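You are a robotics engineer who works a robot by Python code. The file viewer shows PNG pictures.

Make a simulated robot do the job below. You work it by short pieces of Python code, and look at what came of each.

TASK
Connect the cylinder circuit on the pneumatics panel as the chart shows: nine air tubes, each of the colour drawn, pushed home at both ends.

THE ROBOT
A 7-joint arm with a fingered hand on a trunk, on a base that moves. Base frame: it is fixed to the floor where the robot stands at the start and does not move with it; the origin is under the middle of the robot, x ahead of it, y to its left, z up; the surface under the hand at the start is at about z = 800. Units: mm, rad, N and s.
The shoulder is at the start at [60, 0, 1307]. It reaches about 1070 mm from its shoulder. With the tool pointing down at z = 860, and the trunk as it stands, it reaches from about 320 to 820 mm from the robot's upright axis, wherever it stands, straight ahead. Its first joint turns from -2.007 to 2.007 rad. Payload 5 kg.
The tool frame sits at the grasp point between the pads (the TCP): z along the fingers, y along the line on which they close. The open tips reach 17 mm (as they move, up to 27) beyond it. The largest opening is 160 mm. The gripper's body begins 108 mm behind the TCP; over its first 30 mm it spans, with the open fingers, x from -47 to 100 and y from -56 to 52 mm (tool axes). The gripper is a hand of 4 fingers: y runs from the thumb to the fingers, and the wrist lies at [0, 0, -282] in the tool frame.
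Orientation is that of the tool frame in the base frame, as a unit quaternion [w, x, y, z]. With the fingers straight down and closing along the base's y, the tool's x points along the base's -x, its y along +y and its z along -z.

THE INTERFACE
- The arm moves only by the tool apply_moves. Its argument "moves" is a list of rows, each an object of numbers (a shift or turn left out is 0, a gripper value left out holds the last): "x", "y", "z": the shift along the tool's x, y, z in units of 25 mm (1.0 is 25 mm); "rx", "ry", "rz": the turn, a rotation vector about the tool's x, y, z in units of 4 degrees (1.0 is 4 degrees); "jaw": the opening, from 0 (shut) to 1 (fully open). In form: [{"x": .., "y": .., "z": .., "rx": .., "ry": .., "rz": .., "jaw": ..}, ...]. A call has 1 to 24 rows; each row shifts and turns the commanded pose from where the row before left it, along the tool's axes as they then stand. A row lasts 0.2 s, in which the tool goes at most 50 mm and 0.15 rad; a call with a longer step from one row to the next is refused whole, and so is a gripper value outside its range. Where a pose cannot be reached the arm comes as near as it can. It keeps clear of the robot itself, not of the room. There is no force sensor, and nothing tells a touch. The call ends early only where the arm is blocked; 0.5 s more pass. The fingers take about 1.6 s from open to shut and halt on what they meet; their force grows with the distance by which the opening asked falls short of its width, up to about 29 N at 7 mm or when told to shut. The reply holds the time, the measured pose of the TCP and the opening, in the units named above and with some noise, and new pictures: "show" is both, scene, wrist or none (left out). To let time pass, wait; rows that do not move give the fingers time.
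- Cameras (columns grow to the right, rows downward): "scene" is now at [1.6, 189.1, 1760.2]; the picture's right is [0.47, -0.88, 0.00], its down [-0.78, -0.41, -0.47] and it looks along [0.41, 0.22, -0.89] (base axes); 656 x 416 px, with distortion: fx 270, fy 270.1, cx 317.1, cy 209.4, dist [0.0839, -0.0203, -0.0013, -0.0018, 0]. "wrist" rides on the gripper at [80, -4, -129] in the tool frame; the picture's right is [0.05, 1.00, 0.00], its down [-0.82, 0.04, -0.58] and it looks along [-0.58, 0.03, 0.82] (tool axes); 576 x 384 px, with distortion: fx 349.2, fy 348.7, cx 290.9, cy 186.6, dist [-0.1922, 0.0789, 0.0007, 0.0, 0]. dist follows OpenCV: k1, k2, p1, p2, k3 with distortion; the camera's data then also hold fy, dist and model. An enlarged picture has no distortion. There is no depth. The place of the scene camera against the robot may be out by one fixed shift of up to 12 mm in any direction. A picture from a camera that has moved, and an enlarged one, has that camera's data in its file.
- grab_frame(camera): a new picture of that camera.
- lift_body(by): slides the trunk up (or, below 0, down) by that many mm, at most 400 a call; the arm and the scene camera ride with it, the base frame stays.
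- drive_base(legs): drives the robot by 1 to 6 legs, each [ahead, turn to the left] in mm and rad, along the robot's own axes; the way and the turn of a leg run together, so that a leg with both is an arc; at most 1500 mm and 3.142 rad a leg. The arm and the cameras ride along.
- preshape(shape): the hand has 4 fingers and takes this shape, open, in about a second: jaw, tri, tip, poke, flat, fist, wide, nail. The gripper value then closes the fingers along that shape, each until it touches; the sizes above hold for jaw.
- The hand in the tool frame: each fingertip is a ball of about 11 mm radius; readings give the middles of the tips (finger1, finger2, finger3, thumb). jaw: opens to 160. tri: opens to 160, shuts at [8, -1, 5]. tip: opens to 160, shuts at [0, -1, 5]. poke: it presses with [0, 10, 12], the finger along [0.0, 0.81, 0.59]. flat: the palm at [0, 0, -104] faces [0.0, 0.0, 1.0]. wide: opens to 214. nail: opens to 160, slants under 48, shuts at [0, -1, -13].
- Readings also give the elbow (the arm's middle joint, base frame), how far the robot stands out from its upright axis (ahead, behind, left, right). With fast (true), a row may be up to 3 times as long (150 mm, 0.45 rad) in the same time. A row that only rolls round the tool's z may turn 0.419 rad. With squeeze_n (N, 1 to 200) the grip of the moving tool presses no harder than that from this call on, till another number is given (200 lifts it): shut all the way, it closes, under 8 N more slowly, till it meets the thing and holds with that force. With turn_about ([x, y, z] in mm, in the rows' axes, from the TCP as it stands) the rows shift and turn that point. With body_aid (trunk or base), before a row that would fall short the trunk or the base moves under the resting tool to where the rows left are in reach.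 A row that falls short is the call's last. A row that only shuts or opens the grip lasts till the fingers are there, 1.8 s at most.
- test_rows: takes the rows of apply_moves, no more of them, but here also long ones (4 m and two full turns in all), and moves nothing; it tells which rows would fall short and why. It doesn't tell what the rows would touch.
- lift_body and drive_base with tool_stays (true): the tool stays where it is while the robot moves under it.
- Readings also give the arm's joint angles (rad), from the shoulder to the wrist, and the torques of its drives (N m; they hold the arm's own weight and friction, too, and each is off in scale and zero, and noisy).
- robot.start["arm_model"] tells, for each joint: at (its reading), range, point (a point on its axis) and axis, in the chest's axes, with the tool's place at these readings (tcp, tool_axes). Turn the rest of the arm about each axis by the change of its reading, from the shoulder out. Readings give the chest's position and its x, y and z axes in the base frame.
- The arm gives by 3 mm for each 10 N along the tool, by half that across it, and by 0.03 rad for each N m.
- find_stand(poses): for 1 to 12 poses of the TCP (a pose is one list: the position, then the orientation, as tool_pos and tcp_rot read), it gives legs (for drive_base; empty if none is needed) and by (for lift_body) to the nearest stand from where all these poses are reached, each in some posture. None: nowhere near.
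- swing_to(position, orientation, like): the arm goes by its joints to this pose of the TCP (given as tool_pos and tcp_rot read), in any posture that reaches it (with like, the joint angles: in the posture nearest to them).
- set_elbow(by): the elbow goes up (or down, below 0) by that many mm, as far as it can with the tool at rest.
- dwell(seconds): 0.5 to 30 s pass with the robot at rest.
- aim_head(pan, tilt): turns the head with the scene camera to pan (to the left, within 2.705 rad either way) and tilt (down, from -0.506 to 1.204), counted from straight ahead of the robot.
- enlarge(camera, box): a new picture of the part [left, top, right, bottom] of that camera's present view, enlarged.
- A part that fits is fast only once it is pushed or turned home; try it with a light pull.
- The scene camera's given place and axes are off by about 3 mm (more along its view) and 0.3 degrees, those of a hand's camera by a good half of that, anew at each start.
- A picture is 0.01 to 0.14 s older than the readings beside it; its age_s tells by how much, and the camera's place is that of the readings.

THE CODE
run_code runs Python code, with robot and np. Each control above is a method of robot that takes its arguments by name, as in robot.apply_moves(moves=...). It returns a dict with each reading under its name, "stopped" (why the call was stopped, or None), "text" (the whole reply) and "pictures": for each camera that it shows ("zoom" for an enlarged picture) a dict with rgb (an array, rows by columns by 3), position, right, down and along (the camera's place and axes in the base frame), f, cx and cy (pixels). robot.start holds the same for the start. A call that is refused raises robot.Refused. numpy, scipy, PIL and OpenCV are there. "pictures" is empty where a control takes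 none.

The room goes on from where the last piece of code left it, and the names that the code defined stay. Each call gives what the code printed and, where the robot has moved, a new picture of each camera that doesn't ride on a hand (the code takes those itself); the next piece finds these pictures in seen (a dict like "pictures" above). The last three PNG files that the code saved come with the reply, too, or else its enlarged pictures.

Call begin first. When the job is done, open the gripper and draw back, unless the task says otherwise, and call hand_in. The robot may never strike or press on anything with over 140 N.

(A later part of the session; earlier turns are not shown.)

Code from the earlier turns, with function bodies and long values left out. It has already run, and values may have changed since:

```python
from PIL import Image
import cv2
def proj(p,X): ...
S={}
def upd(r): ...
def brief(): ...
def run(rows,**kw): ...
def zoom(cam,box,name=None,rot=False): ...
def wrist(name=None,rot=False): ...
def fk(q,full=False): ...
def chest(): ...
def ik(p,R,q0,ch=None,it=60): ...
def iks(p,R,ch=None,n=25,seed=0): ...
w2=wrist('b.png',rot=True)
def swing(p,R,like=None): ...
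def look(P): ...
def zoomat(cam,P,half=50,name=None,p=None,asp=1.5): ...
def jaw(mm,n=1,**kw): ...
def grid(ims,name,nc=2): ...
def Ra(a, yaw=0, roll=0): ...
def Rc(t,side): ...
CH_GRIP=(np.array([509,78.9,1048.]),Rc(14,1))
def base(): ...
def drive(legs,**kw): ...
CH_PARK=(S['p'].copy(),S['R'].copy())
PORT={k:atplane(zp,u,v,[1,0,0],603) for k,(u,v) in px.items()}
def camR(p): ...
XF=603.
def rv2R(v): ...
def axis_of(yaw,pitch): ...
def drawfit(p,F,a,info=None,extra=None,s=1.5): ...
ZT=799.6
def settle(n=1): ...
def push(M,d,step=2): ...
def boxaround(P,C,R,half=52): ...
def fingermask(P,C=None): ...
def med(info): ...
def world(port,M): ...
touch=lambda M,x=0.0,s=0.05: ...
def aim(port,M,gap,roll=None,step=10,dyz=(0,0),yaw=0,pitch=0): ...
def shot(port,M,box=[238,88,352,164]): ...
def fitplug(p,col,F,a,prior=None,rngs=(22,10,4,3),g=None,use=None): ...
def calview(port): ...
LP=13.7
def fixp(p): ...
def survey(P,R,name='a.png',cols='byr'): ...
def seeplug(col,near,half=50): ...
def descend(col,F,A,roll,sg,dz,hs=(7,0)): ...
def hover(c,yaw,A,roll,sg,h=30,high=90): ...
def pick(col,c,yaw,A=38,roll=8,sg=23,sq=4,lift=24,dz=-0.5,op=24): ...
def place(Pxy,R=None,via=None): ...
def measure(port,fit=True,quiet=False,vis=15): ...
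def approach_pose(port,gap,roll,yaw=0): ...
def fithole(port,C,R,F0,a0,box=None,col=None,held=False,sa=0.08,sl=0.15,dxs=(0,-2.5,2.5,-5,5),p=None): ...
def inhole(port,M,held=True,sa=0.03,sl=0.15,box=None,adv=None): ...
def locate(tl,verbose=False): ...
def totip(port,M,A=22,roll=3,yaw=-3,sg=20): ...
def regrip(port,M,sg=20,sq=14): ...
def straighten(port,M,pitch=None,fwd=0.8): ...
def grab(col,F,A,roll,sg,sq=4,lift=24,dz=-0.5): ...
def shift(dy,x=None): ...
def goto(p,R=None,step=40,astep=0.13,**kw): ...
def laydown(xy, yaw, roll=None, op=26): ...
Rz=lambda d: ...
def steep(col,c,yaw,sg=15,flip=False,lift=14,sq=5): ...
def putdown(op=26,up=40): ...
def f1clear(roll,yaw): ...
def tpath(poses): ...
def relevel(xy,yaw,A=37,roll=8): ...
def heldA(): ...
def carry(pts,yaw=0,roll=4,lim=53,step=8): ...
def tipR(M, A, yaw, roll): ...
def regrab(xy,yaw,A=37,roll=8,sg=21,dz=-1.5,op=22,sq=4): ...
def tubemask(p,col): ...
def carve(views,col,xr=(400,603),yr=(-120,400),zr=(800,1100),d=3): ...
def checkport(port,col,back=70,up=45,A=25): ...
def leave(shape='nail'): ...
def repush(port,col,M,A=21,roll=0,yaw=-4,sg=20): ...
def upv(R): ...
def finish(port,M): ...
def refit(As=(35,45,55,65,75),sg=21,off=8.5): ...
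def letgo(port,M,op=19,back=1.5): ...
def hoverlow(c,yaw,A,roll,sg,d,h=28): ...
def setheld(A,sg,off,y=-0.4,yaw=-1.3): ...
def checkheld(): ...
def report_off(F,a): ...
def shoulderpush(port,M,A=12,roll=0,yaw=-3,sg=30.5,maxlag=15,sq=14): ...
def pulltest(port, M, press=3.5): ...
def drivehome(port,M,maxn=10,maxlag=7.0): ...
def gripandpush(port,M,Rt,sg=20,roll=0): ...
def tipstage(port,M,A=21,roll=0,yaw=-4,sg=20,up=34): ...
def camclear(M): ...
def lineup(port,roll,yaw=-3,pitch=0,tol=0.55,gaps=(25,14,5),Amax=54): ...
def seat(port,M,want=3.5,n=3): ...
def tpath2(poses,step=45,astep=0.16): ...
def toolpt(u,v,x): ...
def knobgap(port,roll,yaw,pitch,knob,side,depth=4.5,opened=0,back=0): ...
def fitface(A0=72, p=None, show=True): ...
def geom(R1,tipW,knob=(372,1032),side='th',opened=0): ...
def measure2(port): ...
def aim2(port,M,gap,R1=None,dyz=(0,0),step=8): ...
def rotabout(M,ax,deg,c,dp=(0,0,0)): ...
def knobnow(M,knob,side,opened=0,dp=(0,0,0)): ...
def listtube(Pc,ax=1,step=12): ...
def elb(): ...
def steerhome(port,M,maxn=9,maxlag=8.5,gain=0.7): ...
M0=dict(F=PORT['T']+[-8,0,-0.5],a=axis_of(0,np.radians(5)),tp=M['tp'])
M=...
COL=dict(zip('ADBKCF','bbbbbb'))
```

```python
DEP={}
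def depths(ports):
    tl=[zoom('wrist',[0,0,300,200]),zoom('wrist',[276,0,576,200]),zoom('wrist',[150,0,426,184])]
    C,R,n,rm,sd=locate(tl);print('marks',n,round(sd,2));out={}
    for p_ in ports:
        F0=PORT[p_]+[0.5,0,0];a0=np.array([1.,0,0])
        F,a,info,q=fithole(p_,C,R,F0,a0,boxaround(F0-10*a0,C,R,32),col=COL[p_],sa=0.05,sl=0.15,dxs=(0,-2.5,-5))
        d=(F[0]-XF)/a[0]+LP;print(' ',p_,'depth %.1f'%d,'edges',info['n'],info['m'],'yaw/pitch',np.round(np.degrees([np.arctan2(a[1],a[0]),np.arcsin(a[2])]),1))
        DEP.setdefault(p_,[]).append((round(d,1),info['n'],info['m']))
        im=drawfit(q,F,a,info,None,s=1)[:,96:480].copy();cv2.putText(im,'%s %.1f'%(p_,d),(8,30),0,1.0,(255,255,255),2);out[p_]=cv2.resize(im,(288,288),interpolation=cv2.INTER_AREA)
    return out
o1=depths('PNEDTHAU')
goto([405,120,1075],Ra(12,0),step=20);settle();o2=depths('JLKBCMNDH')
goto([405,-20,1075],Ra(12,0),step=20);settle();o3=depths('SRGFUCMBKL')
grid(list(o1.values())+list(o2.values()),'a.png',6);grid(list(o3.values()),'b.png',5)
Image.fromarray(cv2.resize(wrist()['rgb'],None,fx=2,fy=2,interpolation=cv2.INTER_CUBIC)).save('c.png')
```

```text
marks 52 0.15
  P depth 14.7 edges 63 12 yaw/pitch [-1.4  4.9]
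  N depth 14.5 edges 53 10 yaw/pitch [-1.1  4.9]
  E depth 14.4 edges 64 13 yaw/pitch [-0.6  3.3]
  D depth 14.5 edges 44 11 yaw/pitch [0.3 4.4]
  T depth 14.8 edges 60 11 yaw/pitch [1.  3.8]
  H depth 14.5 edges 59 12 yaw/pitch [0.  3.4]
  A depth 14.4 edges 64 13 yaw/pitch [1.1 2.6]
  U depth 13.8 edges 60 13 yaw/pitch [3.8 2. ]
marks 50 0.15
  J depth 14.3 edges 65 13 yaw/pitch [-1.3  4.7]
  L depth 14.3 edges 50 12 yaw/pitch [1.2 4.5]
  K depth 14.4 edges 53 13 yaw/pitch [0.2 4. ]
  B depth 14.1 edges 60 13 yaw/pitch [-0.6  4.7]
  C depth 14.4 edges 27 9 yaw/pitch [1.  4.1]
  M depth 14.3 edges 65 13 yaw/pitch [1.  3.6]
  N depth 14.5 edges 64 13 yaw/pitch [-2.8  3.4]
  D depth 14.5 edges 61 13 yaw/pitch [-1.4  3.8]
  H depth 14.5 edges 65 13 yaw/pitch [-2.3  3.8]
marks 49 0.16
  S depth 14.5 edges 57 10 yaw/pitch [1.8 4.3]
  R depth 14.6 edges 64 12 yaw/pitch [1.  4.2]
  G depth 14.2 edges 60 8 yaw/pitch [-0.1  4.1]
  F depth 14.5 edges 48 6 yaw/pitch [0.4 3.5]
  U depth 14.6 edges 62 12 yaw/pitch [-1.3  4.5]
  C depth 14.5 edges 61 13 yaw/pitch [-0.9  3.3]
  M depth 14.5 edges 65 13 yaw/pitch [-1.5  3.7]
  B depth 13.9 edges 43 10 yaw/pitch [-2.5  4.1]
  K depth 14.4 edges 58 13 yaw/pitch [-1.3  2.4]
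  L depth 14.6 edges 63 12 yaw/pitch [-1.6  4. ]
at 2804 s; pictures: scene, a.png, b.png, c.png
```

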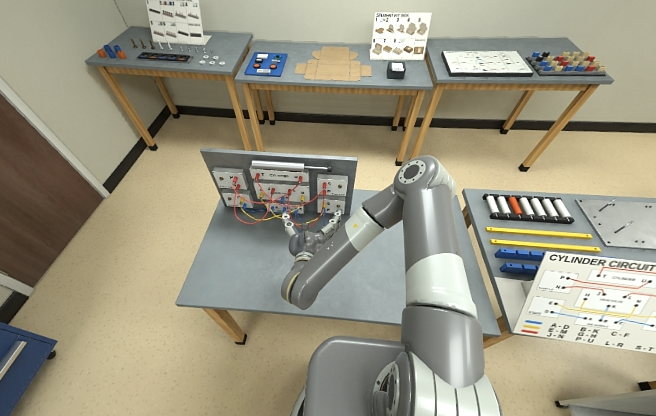

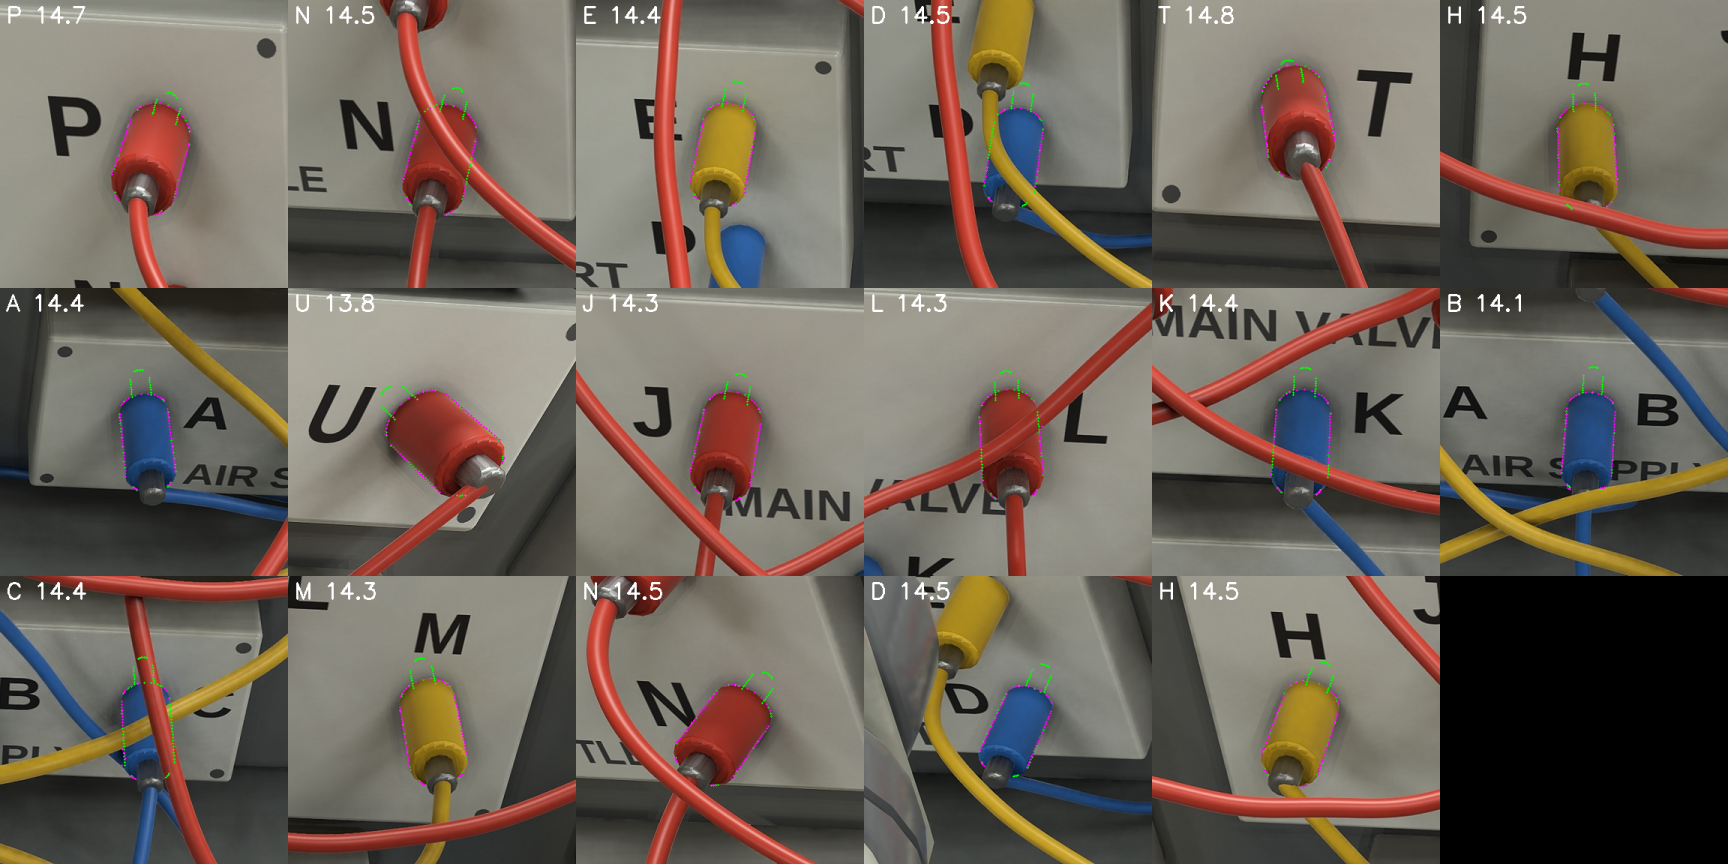

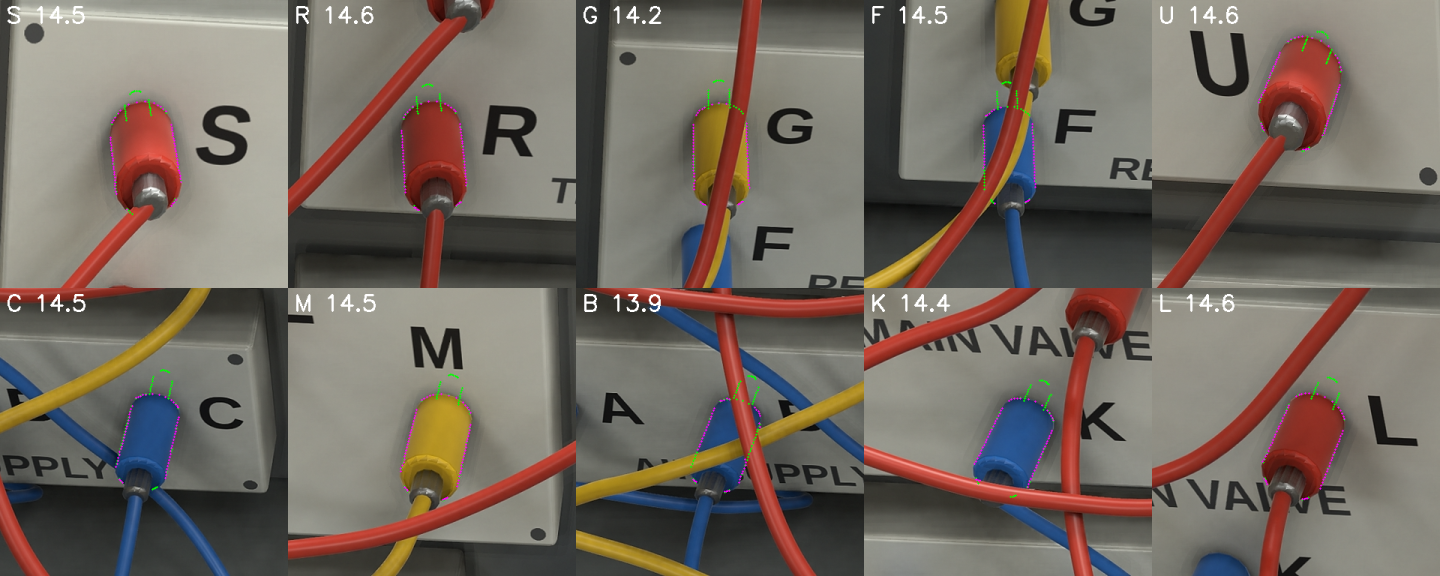

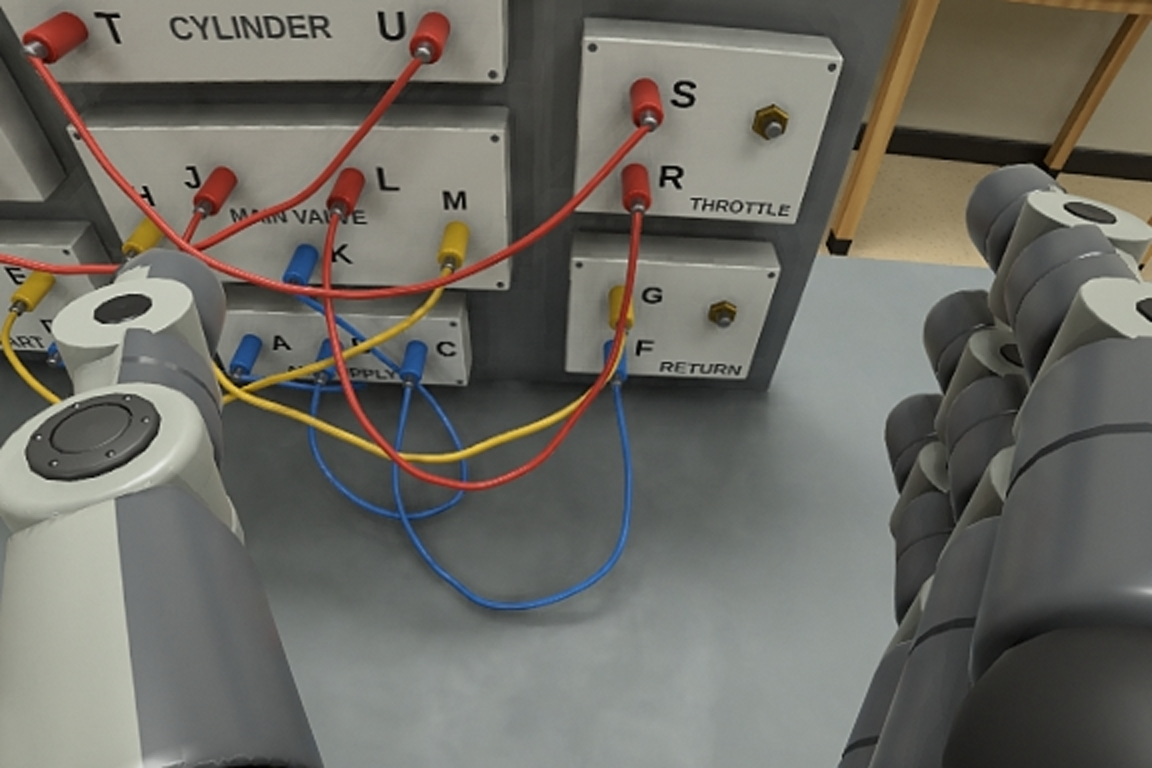

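```python
print(CH_GRIP,CH_PARK)
goto([380,-120,1110],Ra(40,0),step=30);goto([370,-240,1150],Ra(60,0),step=30);jaw(60,1,squeeze_n=200);brief();print(elb(),chest()[0])
drive([[-300-base()[0],0]]);b=base();drive([[0,np.pi/2-b[2]]]);b=base();r=drive([[-880-b[1],0]]);brief()
```

```text
(array([ 509. ,   78.9, 1048. ]), array([[ 0.  ,  0.97, -0.24],
       [ 1.  ,  0.  ,  0.  ],
       [ 0.  , -0.24, -0.97]])) (array([ 294.91, -907.16, 1096.5 ]), array([[-0.01,  0.93, -0.37],
       [ 1.  ,  0.  , -0.  ],
       [-0.  , -0.37, -0.93]]))
t 2809.7 T [ 371.54 -239.16 1151.2 ] z [0.501, 0.007, -0.866] x [0.866, 0.002, 0.501] w 58.3 q [1.15, 0.64, 1.3, 2.46, 1.52, -0.67, 0.17] stop None
[  30. -448. 1663.] [-164.93 -250.55 1360.2 ]
base [-297.84 -251.66] 0.002 None
base [-297.94 -252.93] 1.565 None
base [-302.81 -890.51] 1.565 None
t 2819.2 T [-305.38 -355.29 1150.7 ] z [-0.0, 0.502, -0.865] x [0.011, 0.865, 0.502] w 59.4 q [1.15, 0.63, 1.3, 2.46, 1.52, -0.66, 0.17] stop None
at 2819 s; pictures: scene
```

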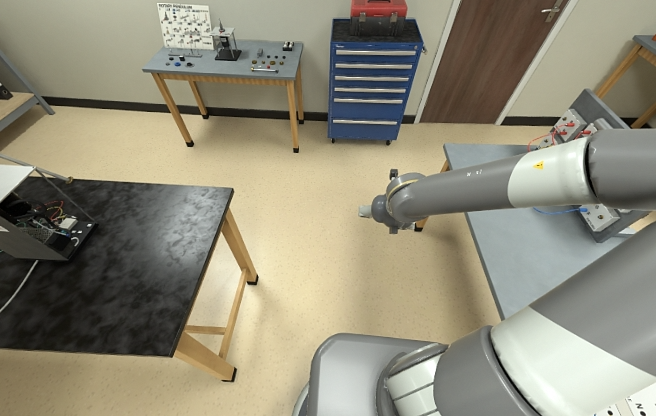

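```python
b=base();Rz=lambda t:rv2R(np.array([0,0,t]))
Pt=np.array([b[0],b[1],0])+Rz(b[2])@np.array([590,0,1240.]);Rt=Rz(b[2])@Rc(22,1)
sol=iks(Pt,Rt,n=50)
seen_=[]
for q,el,m in sorted(sol,key=lambda t:-t[2]):
    if all(np.linalg.norm(q-s_)>0.5 for s_ in seen_): seen_.append(q);print(np.round(q,2),np.round(el),round(m,2))
q0=np.array(S['r']['joint angles']);cp,cR=chest()
q1,e=ik(Pt,Rt,np.array([0.27,0.7,0.39,1.41,-0.73,1.44,-0.24]),(cp,cR));print(np.round(q1,2),e)
for s_ in np.linspace(0,1,7):
    o_=fk(q0+(q1-q0)*s_);print(round(s_,2),np.round(cR@o_[0]+cp),np.round(cR@o_[1][:,2],2))
```

```text
[ 0.33  0.71  0.52  1.39 -0.85  1.83 -0.37] [-228. -561. 1631.] 1.02
[-0.28  0.69 -0.42  1.39 -0.35  1.82 -0.74] [-359. -562. 1635.] 1.0
[ 0.07  0.66  0.12  1.39 -0.62  1.8  -0.51] [-284. -564. 1643.] 0.97
[-0.52  0.81 -0.84  1.39 -0.15  1.92 -0.97] [-421. -555. 1608.] 0.95
[ 0.52  0.82  0.86  1.39 -1.11  1.92 -0.25] [-176. -556. 1605.] 0.94
[ 0.71  1.17  1.43  1.39 -1.76  2.3  -0.18] [ -96. -534. 1506.] 0.56
[-0.72  1.39 -1.7   1.39 -0.85 -2.7  -2.77] [-519. -516. 1434.] 0.16
[ 0.25  0.68  0.39  1.39 -0.77  1.82 -0.41] 2.16446668666044e-06
0.0 [-304. -355. 1152.] [ 0.    0.5  -0.87]
0.17 [-379. -267. 1189.] [-0.29  0.59 -0.75]
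0.33 [-439. -234. 1215.] [-0.53  0.5  -0.68]
0.5 [-464. -244. 1215.] [-0.64  0.28 -0.71]
0.67 [-439. -270. 1202.] [-0.56  0.01 -0.83]
0.83 [-374. -292. 1203.] [-0.32 -0.22 -0.92]
1.0 [-299. -301. 1240.] [-0.   -0.37 -0.93]
at 2819 s; pictures: none, as the robot has not moved
```

```python
r=swing(Pt,Rt,like=q1);brief()
b=base();r=drive([[0,-b[2]]]);brief()
sc=look([280,-907,950]);w=wrist()
Image.fromarray(cv2.resize(sc['rgb'],None,fx=2,fy=2,interpolation=cv2.INTER_CUBIC)).save('a.png');Image.fromarray(cv2.resize(w['rgb'],None,fx=2,fy=2,interpolation=cv2.INTER_CUBIC)).save('b.png')
```

```text
t 2824.2 T [-298.73 -299.8  1240.4 ] z [-0.003, -0.375, -0.927] x [-1.0, 0.005, 0.001] w 59.9 q [0.26, 0.68, 0.4, 1.39, -0.78, 1.82, -0.41] stop None
base [-300.63 -892.13] -0.025 None
t 2828.4 T [ 287.54 -900.55 1240.6 ] z [-0.374, 0.012, -0.927] x [0.02, 1.0, 0.005] w 59.9 q [0.26, 0.68, 0.4, 1.39, -0.78, 1.82, -0.41] stop None
at 2830 s; pictures: scene, a.png, b.png
```

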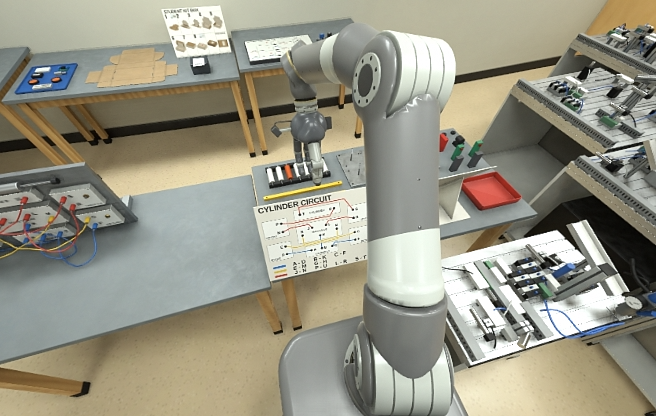

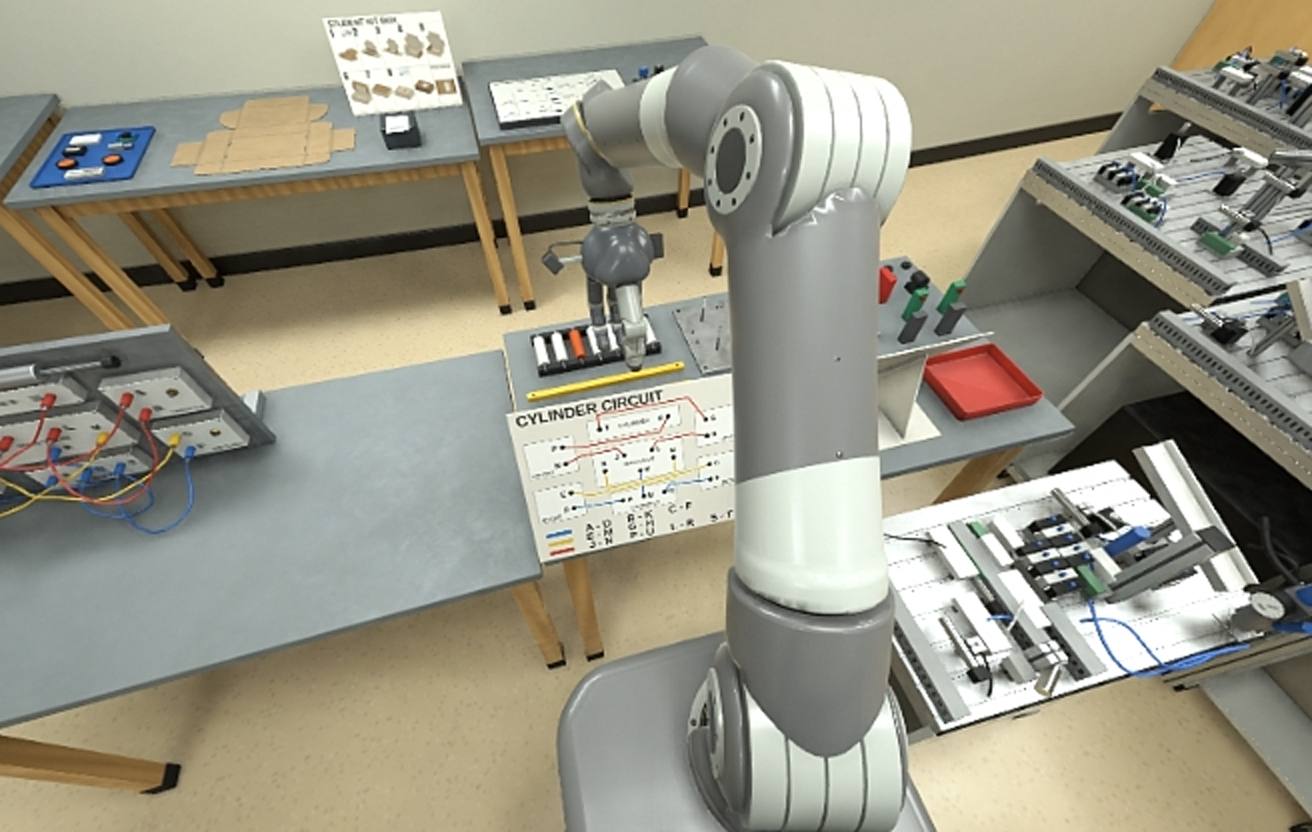

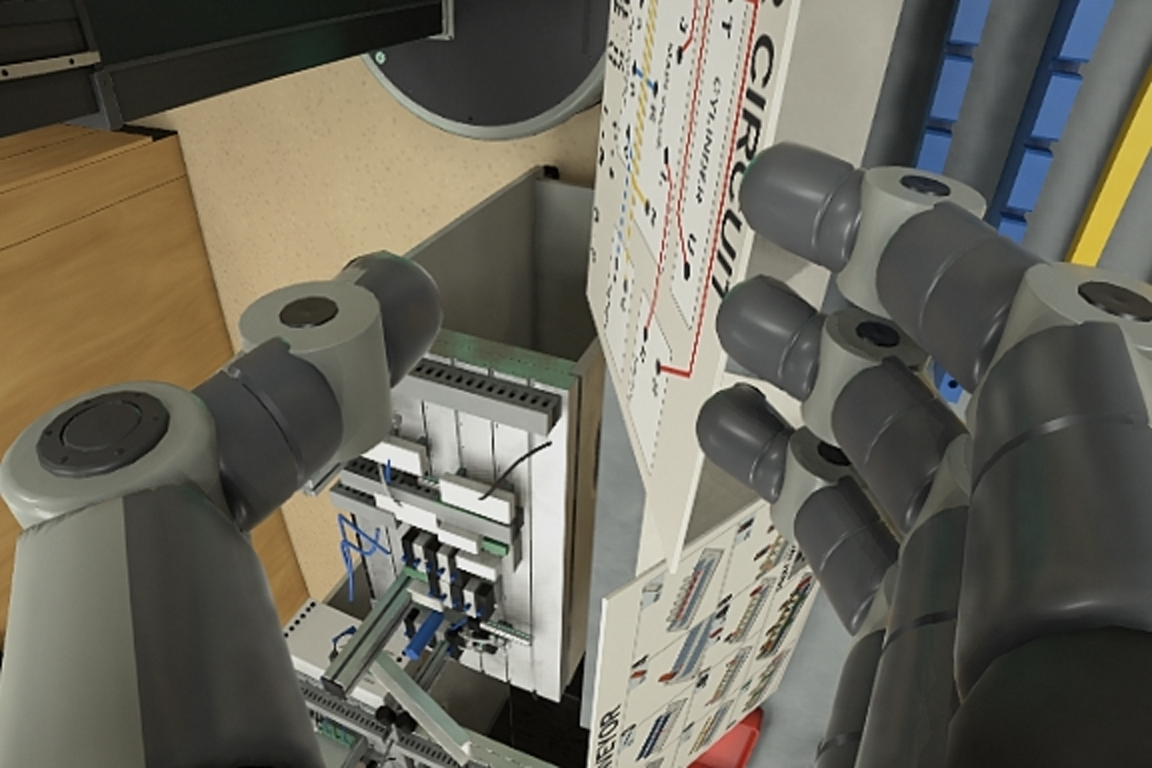

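```python
Rv=rv2R(np.radians([-22,0,0]))@Rc(0,1)
ps=[(np.array([310,-700,1230.]),Rc(10,1)),(np.array([330,-560,1060.]),Rv)]
r=tpath2(ps);assert 'would fall short' not in r
for P,R in ps: goto(P,R,step=30)
settle();brief();w1=fixp(wrist());print(w1['position'],w1['along'])
goto([420,-560,1060.],Rv,step=30);settle();w2=fixp(wrist())
Image.fromarray(cv2.resize(w1['rgb'],None,fx=2,fy=2,interpolation=cv2.INTER_CUBIC)).save('a.png');Image.fromarray(cv2.resize(w2['rgb'],None,fx=2,fy=2,interpolation=cv2.INTER_CUBIC)).save('b.png')
```

```text
10 every row is in reach
t 2834.4 T [ 331.36 -559.92 1058.6 ] z [-0.001, -0.37, -0.929] x [0.005, 0.929, -0.37] w 59.9 q [-0.55, 1.13, 0.25, 1.01, -1.0, 1.56, 0.43] stop None
[ 327.06 -443.51 1146.18] [ 0.03 -0.84 -0.54]
t 2835.9 T [ 408.15 -558.7  1059.5 ] z [-0.001, -0.375, -0.927] x [-0.003, 0.927, -0.375] w 59.9 q [-0.61, 1.49, 0.08, 0.22, -1.07, 2.03, -0.07] stop None
Traceback (most recent call last):
  File "code285", line 6, in <module>
    goto([420,-560,1060.],Rv,step=30);settle();w2=fixp(wrist())
    ~~~~^^^^^^^^^^^^^^^^^^^^^^^^^^^^^
  File "code98", line 7, in goto
    if e>9 or ea>0.06: brief();raise RuntimeError('fell short by %.1f mm %.2f rad'%(e,ea))
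                               ^^^^^^^^^^^^^^^^^^^^^^^^^^^^^^^^^^^^^^^^^^^^^^^^^^^^^^^^^^^
RuntimeError: fell short by 11.9 mm 0.00 rad
at 2836 s; pictures: scene
```

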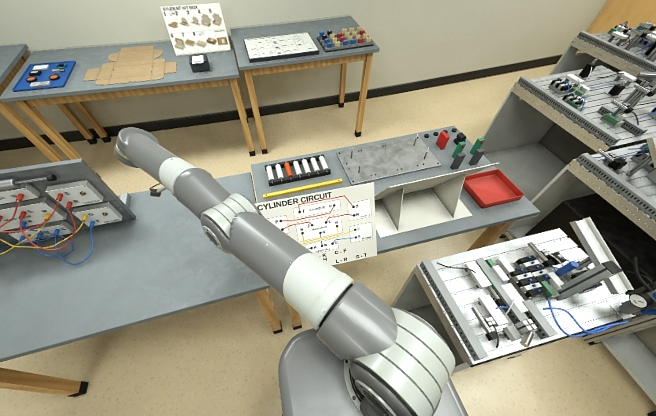

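```python
goto([400,-560,1060.],Rv,step=30);settle();w2=fixp(wrist());print(w2['position'])
Image.fromarray(cv2.resize(w1['rgb'],None,fx=2,fy=2,interpolation=cv2.INTER_CUBIC)).save('a.png');Image.fromarray(cv2.resize(w2['rgb'],None,fx=2,fy=2,interpolation=cv2.INTER_CUBIC)).save('b.png')
```

```text
[ 396.16 -444.11 1146.4 ]
at 2837 s; pictures: scene, a.png, b.png
```

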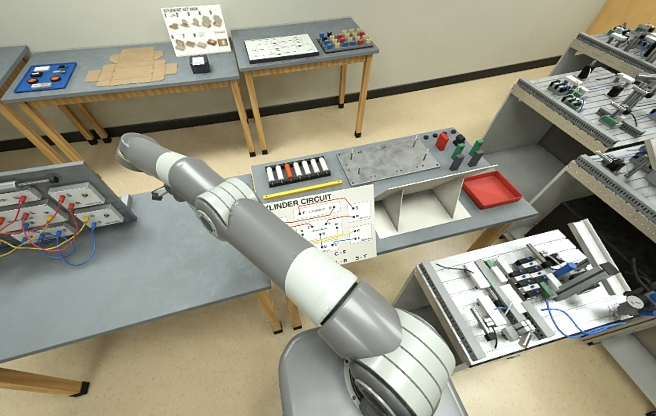

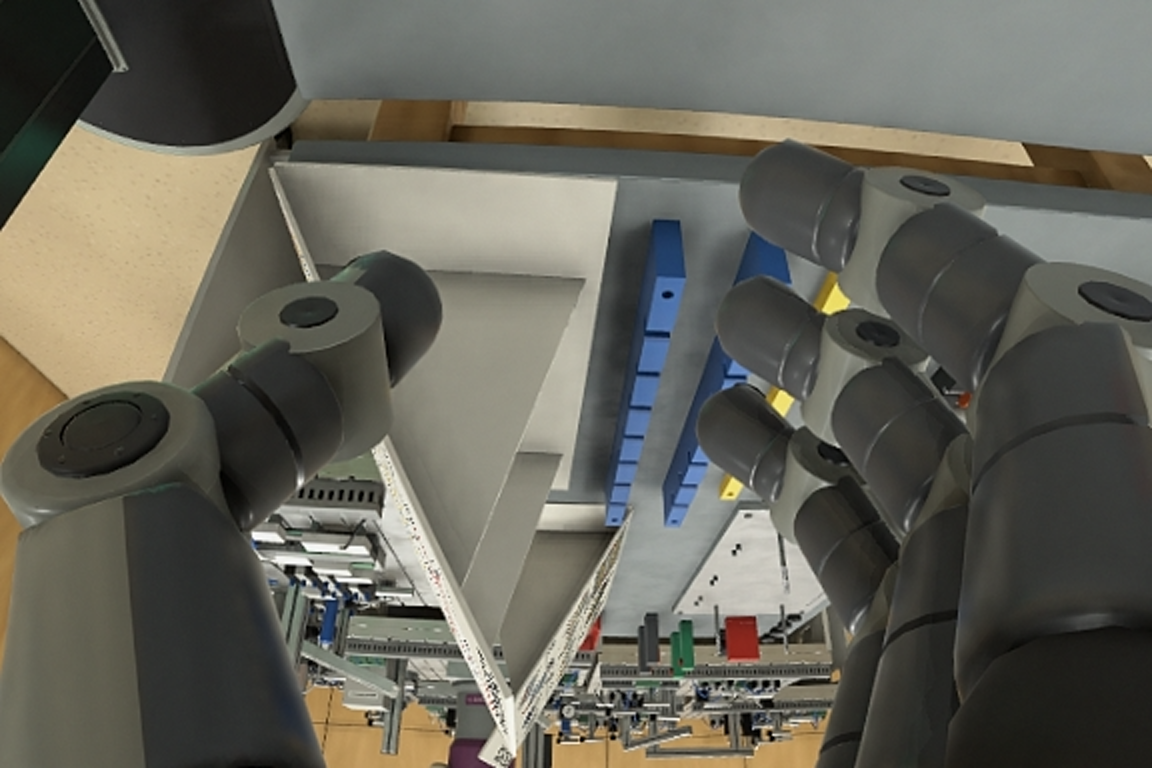

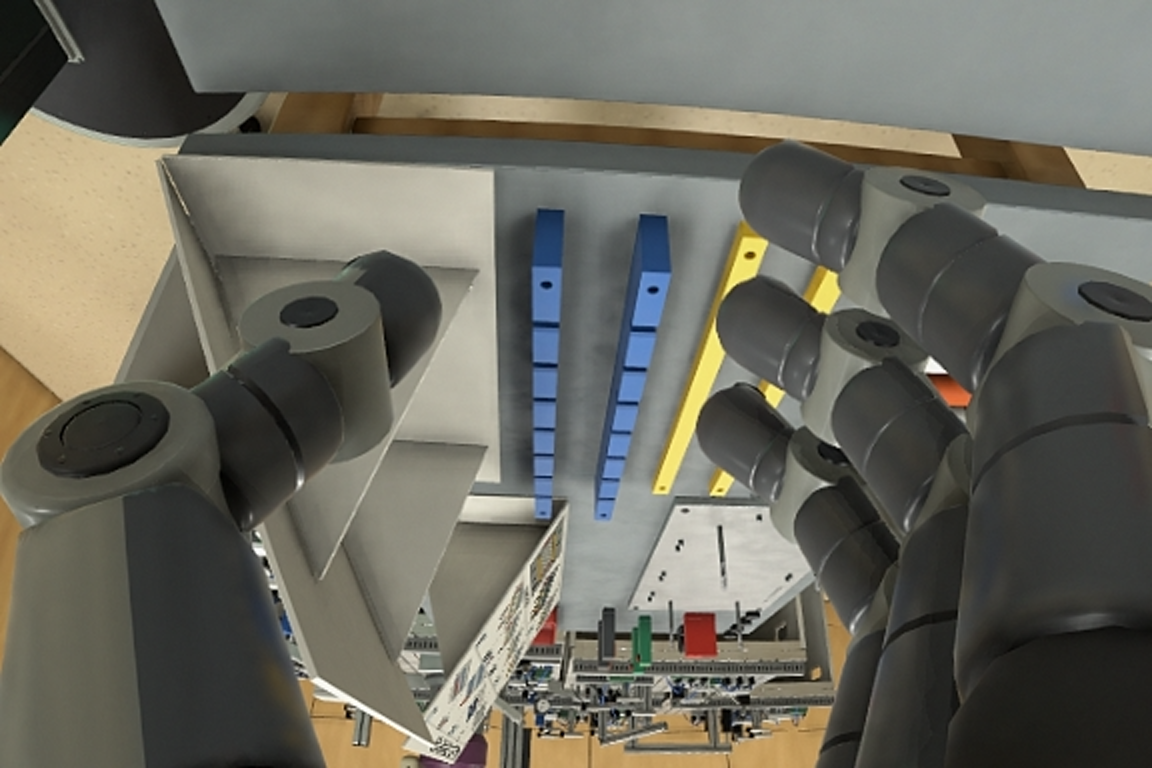

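```python
def ray_(p,u):
    if p.get('dist') is not None:
        K=np.array([[p['f'],0,p['cx']],[0,p.get('fy',p['f']),p['cy']],[0,0,1.]]);x,y=cv2.undistortPoints(np.array([[u]],float),K,np.array(p['dist'],float))[0,0]
    else: x,y=(u[0]-p['cx'])/p['f'],(u[1]-p['cy'])/p['f']
    d=camR(p)@np.array([x,y,1.]);return np.array(p['position'],float),d/np.linalg.norm(d)
def tri_(obs):
    A_=np.zeros((3,3));b_=np.zeros(3)
    for p,u in obs:
        c,d=ray_(p,u);Q=np.eye(3)-np.outer(d,d);A_+=Q;b_+=Q@c
    return np.linalg.solve(A_,b_)
def onz(p,u,z):
    c,d=ray_(p,u);return c+d*(z-c[2])/d[2]
h=lambda u:(np.array(u)+.5)/2-.5
for nm,u1,u2 in (('rib1 foot',(585,281),(477,270)),('rib1 top',(462,585),(320,578)),('rib2 foot',(563,454),(487,447)),('foot back left',(618,180),(495,170)),('front left',(272,167),(160,160)),('top left',(514,750),(318,680)),('top right',(514,700),(432,740))):
    print(nm,tri_([(w1,h(u1)),(w2,h(u2))]),'| on z=852',onz(w1,h(u1),852),onz(w2,h(u2),852))
```

```text
rib1 foot [ 338.77 -790.84  848.94] | on z=852 [ 338.65 -788.    852.  ] [ 339.44 -786.54  852.  ]
rib1 top [ 280.45 -785.77 1053.72] | on z=852 [  181.35 -1509.63   852.  ] [   21.48 -1552.96   852.  ]
rib2 foot [  329.02 -1045.41   849.7 ] | on z=852 [  329.   -1039.83   852.  ] [  329.46 -1041.66   852.  ]
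foot back left [ 353.81 -710.36  842.02] | on z=852 [ 352.92 -701.4   852.  ] [ 355.18 -701.85  852.  ]
front left [ 154.63 -705.88  842.58] | on z=852 [ 160.14 -697.14  852.  ] [ 161.88 -698.37  852.  ]
top left [ 317.02 -689.27 1124.73] | on z=852 [   57.7  -5904.53   852.  ] [ -363.12 -2857.07   852.  ]
top right [ 311.23 -941.72 1103.15] | on z=852 [  196.24 -2927.22   852.  ] [ -401.3  -5786.21   852.  ]
at 2837 s; pictures: none, as the robot has not moved
```

```python
Rg=Rz(np.radians(-2))@Rc(22,1);G=np.array([298.,-912,1096]);ub=Rz(np.radians(-2))@np.array([0.5,0,0.866])
ps=[(np.array([330,-600,1200.]),Rc(8,1)),(np.array([335,-900,1215.]),Rg),(G+62*ub,Rg)]
r=tpath2(ps+[(G,Rg),(G+[-35,0,18],Rg),(G+[-35,10,120],Rg)]);assert 'would fall short' not in r
jaw(56,1,squeeze_n=200)
for P,R in ps: goto(P,R,step=28)
settle();brief();w=fixp(wrist());im=cv2.resize(w['rgb'],None,fx=2,fy=2,interpolation=cv2.INTER_CUBIC)
top=np.array([309.,-913,1116]);ey=Rz(np.radians(-2))@np.array([0,1.,0])
for u in proj(w,np.array([top+t*ey for t in np.linspace(-212,60,18)])): cv2.circle(im,(int(u[0]*2+.5),int(u[1]*2+.5)),3,(0,255,0),-1)
Image.fromarray(im).save('a.png')
```

```text
19 every row is in reach
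t 2843.5 T [ 327.52 -913.11 1148.8 ] z [-0.374, 0.005, -0.928] x [0.036, 0.999, -0.009] w 56.2 q [0.16, 0.88, 0.26, 1.26, -0.7, 1.7, -0.4] stop None
at 2843 s; pictures: scene, a.png
```

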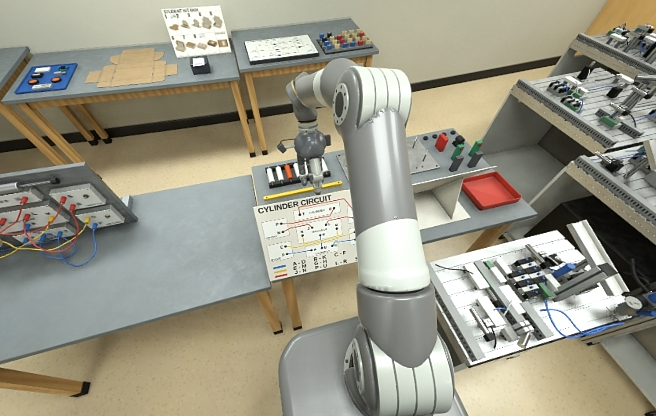

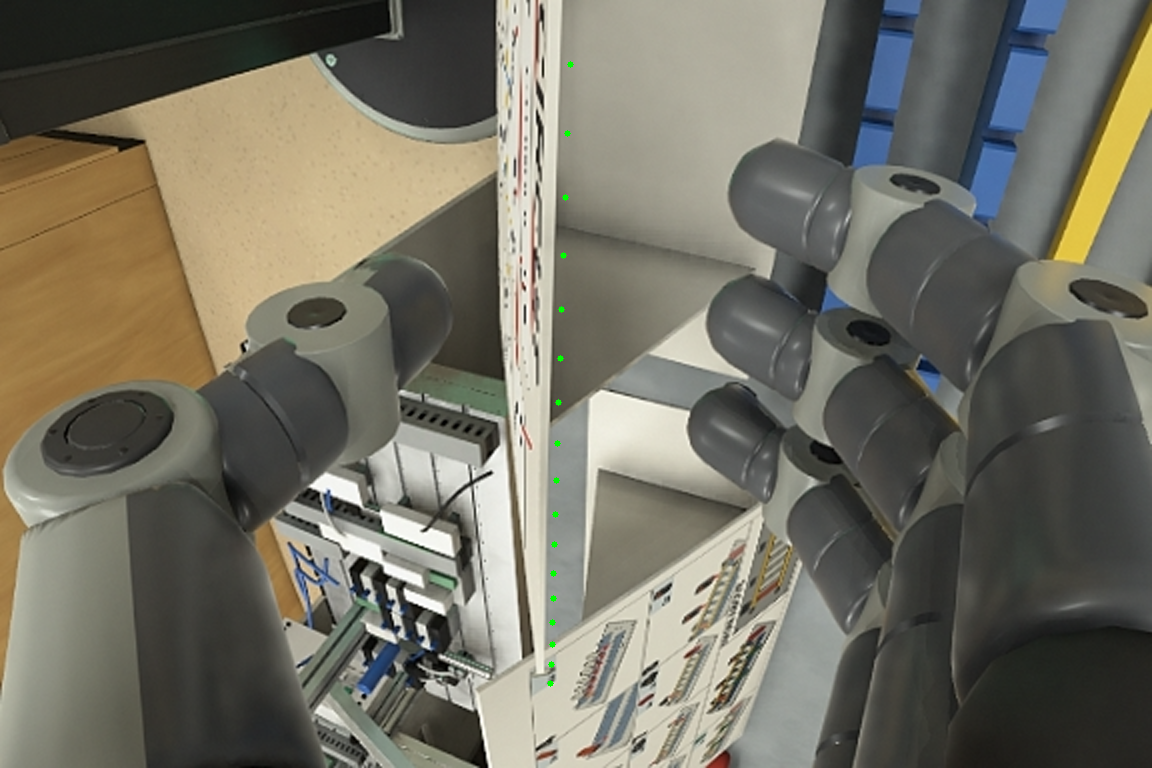

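```python
G=np.array([294.,-912,1095]);goto(G+30*ub,Rg,step=12);goto(G,Rg,step=8);settle();jaw(30,1);im1=wrist()['rgb']
jaw(0,1,squeeze_n=6);print(S['r']['width'],S['r']['fingertips']);run([dict(jaw=0),dict(x=0)],squeeze_n=200);print(S['r']['width'],S['r']['fingertips']);brief()
grid([im1,wrist()['rgb']],'a.png');tq0=np.array(S['r']['joint torques'])
```

```text
1.4 [[29.8, 7.8, 7.4], [0.4, 8.4, 5.9], [-30.3, 8.3, 5.3], [-0.8, -13.9, 4.0]]
0.2 [[29.8, 6.9, 6.0], [0.1, 8.2, 4.8], [-30.4, 6.9, 6.0], [-0.2, -13.2, 4.0]]
t 2849.9 T [ 295.43 -912.02 1094.9 ] z [-0.378, 0.013, -0.926] x [0.029, 1.0, 0.002] w 0.2 q [0.18, 0.88, 0.26, 1.41, -0.64, 1.51, -0.31] stop None
at 2850 s; pictures: scene, a.png
```

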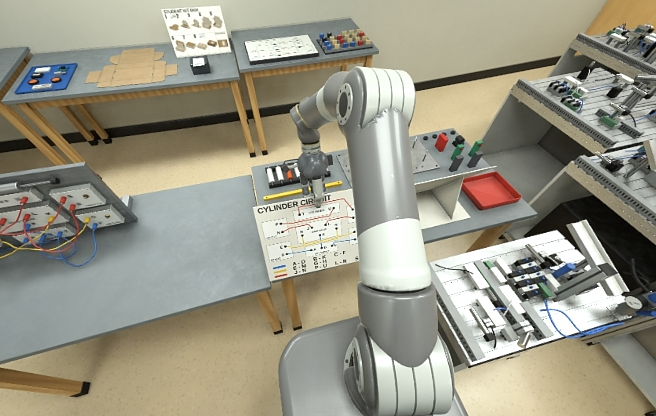

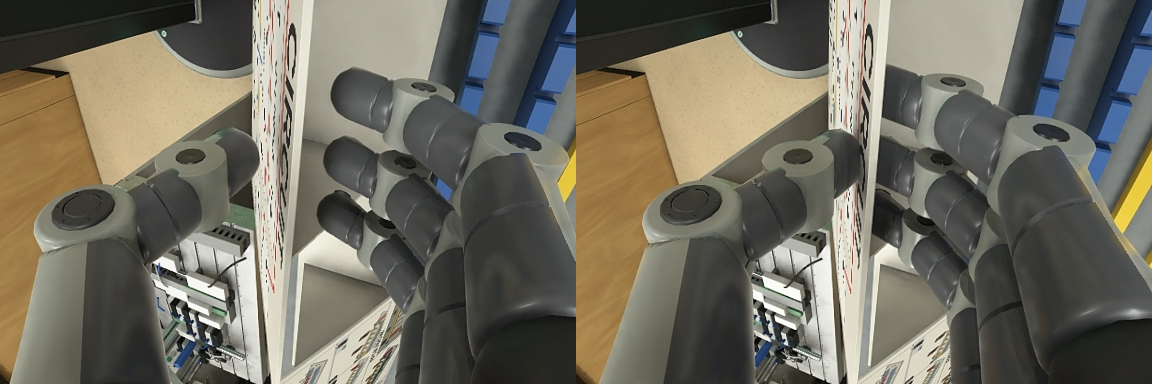

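```python
P0=S['p'].copy()
goto(P0+[-17,0,10],step=5);goto(P0+[-35,1,19],step=5);settle();im1=wrist()['rgb']
goto(P0+[-38,4,45],step=5);settle(2);brief();print(np.array(S['r']['joint torques'])-tq0)
grid([im1,wrist()['rgb'],zoomat('scene',np.array([220,-800,950.]),75)['rgb']],'a.png')
```

```text
t 2854.9 T [ 258.26 -909.2  1141.3 ] z [-0.377, 0.01, -0.926] x [0.026, 1.0, 0.0] w 0.3 q [0.23, 0.73, 0.31, 1.57, -0.63, 1.5, -0.3] stop None
[ 0.05  1.93  0.14 -0.59 -0.02  0.37 -0.01]
at 2855 s; pictures: scene, a.png
```

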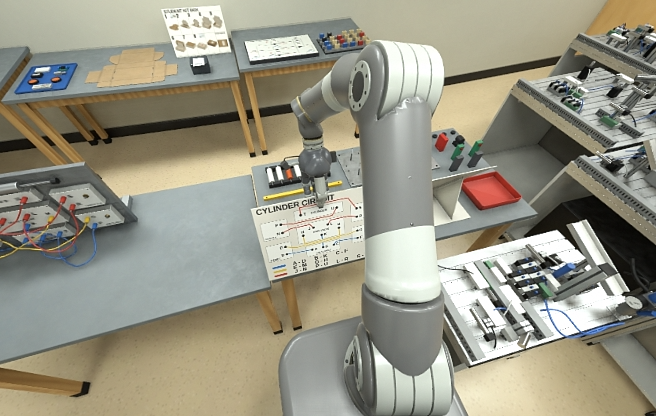

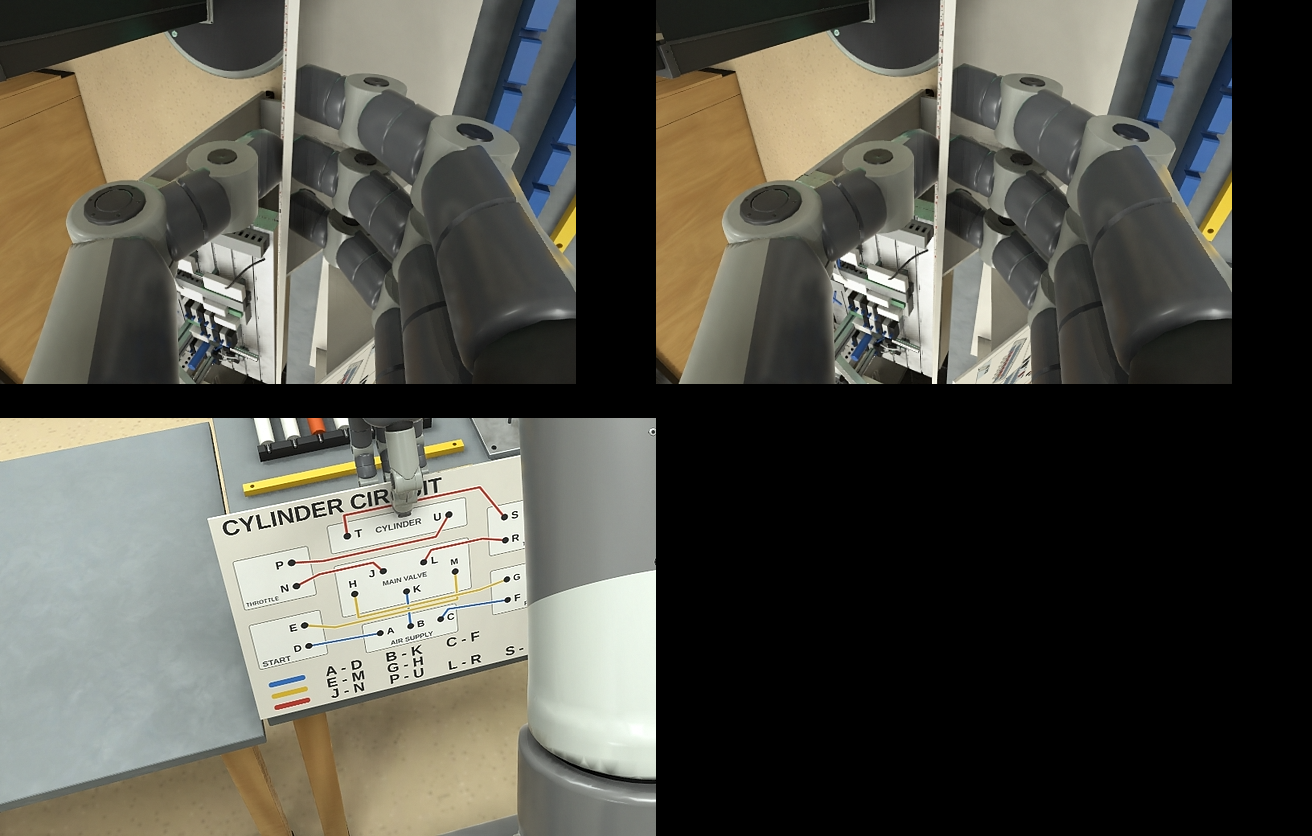

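```python
goto([256,-890,1195],Rz(base()[2])@Rc(22,1),step=8,astep=0.03);settle();ims=[wrist()['rgb']]
b=base();drive([[0,np.pi/2-b[2]]]);ims.append(wrist()['rgb']);print(S['r']['width'])
b=base();r=drive([[80-b[1],0]]);brief();ims.append(wrist()['rgb'])
grid(ims,'a.png')
```

```text
base [-300.79 -889.66] 1.552 None
0.3
base [-277.87   56.38] 1.531 None
t 2866.3 T [-269.76  614.33 1194.1 ] z [-0.021, -0.372, -0.928] x [-0.999, 0.039, 0.007] w 0.3 q [0.21, 0.64, 0.32, 1.56, -0.64, 1.61, -0.33] stop None
at 2866 s; pictures: scene, a.png
```

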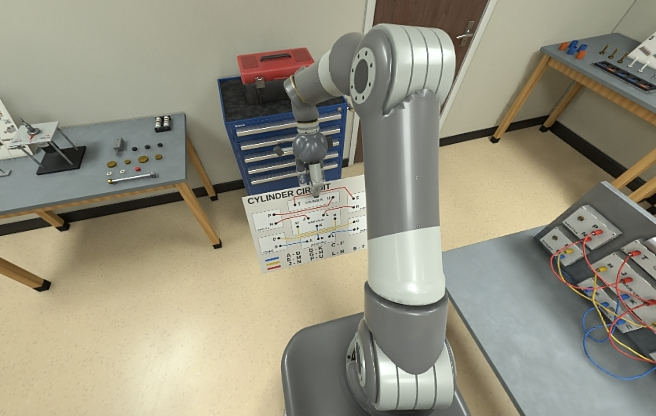

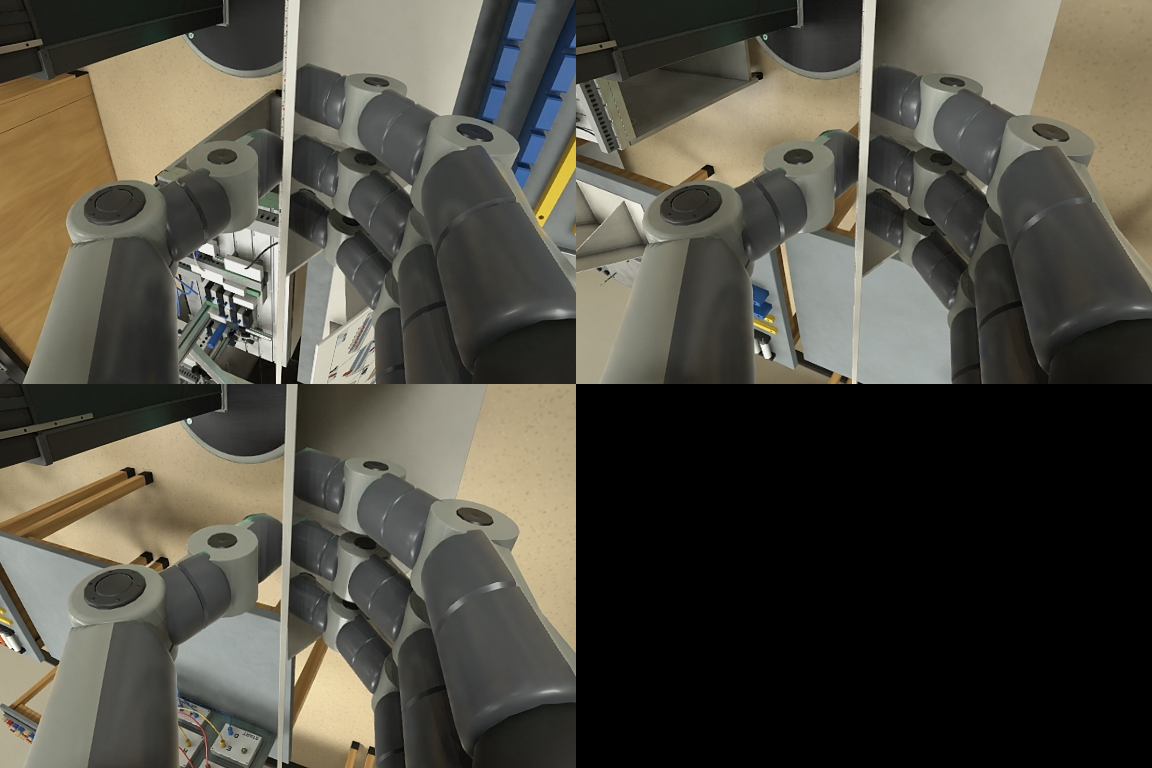

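```python
b=base();r=drive([[0,-b[2]]]);brief()
sc=look([400,60,900]);im=cv2.resize(sc['rgb'],None,fx=2,fy=2,interpolation=cv2.INTER_CUBIC)
pts=[[166,469,ZT],[166,-690,ZT],[809,-690,ZT],[809,469,ZT],[637,-174,1143],[637,430,1143]]
for u in proj(sc,np.array(pts,float)): cv2.circle(im,(int(u[0]*2+.5),int(u[1]*2+.5)),4,(0,255,0),1)
Image.fromarray(im).save('a.png');Image.fromarray(cv2.resize(wrist()['rgb'],None,fx=2,fy=2,interpolation=cv2.INTER_CUBIC)).save('b.png')
```

```text
base [-275.97   58.57] -0.01 None
t 2870.3 T [ 281.37   64.16 1194.7 ] z [-0.372, 0.012, -0.928] x [0.014, 1.0, 0.007] w 0.2 q [0.21, 0.64, 0.32, 1.56, -0.63, 1.61, -0.33] stop None
at 2871 s; pictures: scene, a.png, b.png
```

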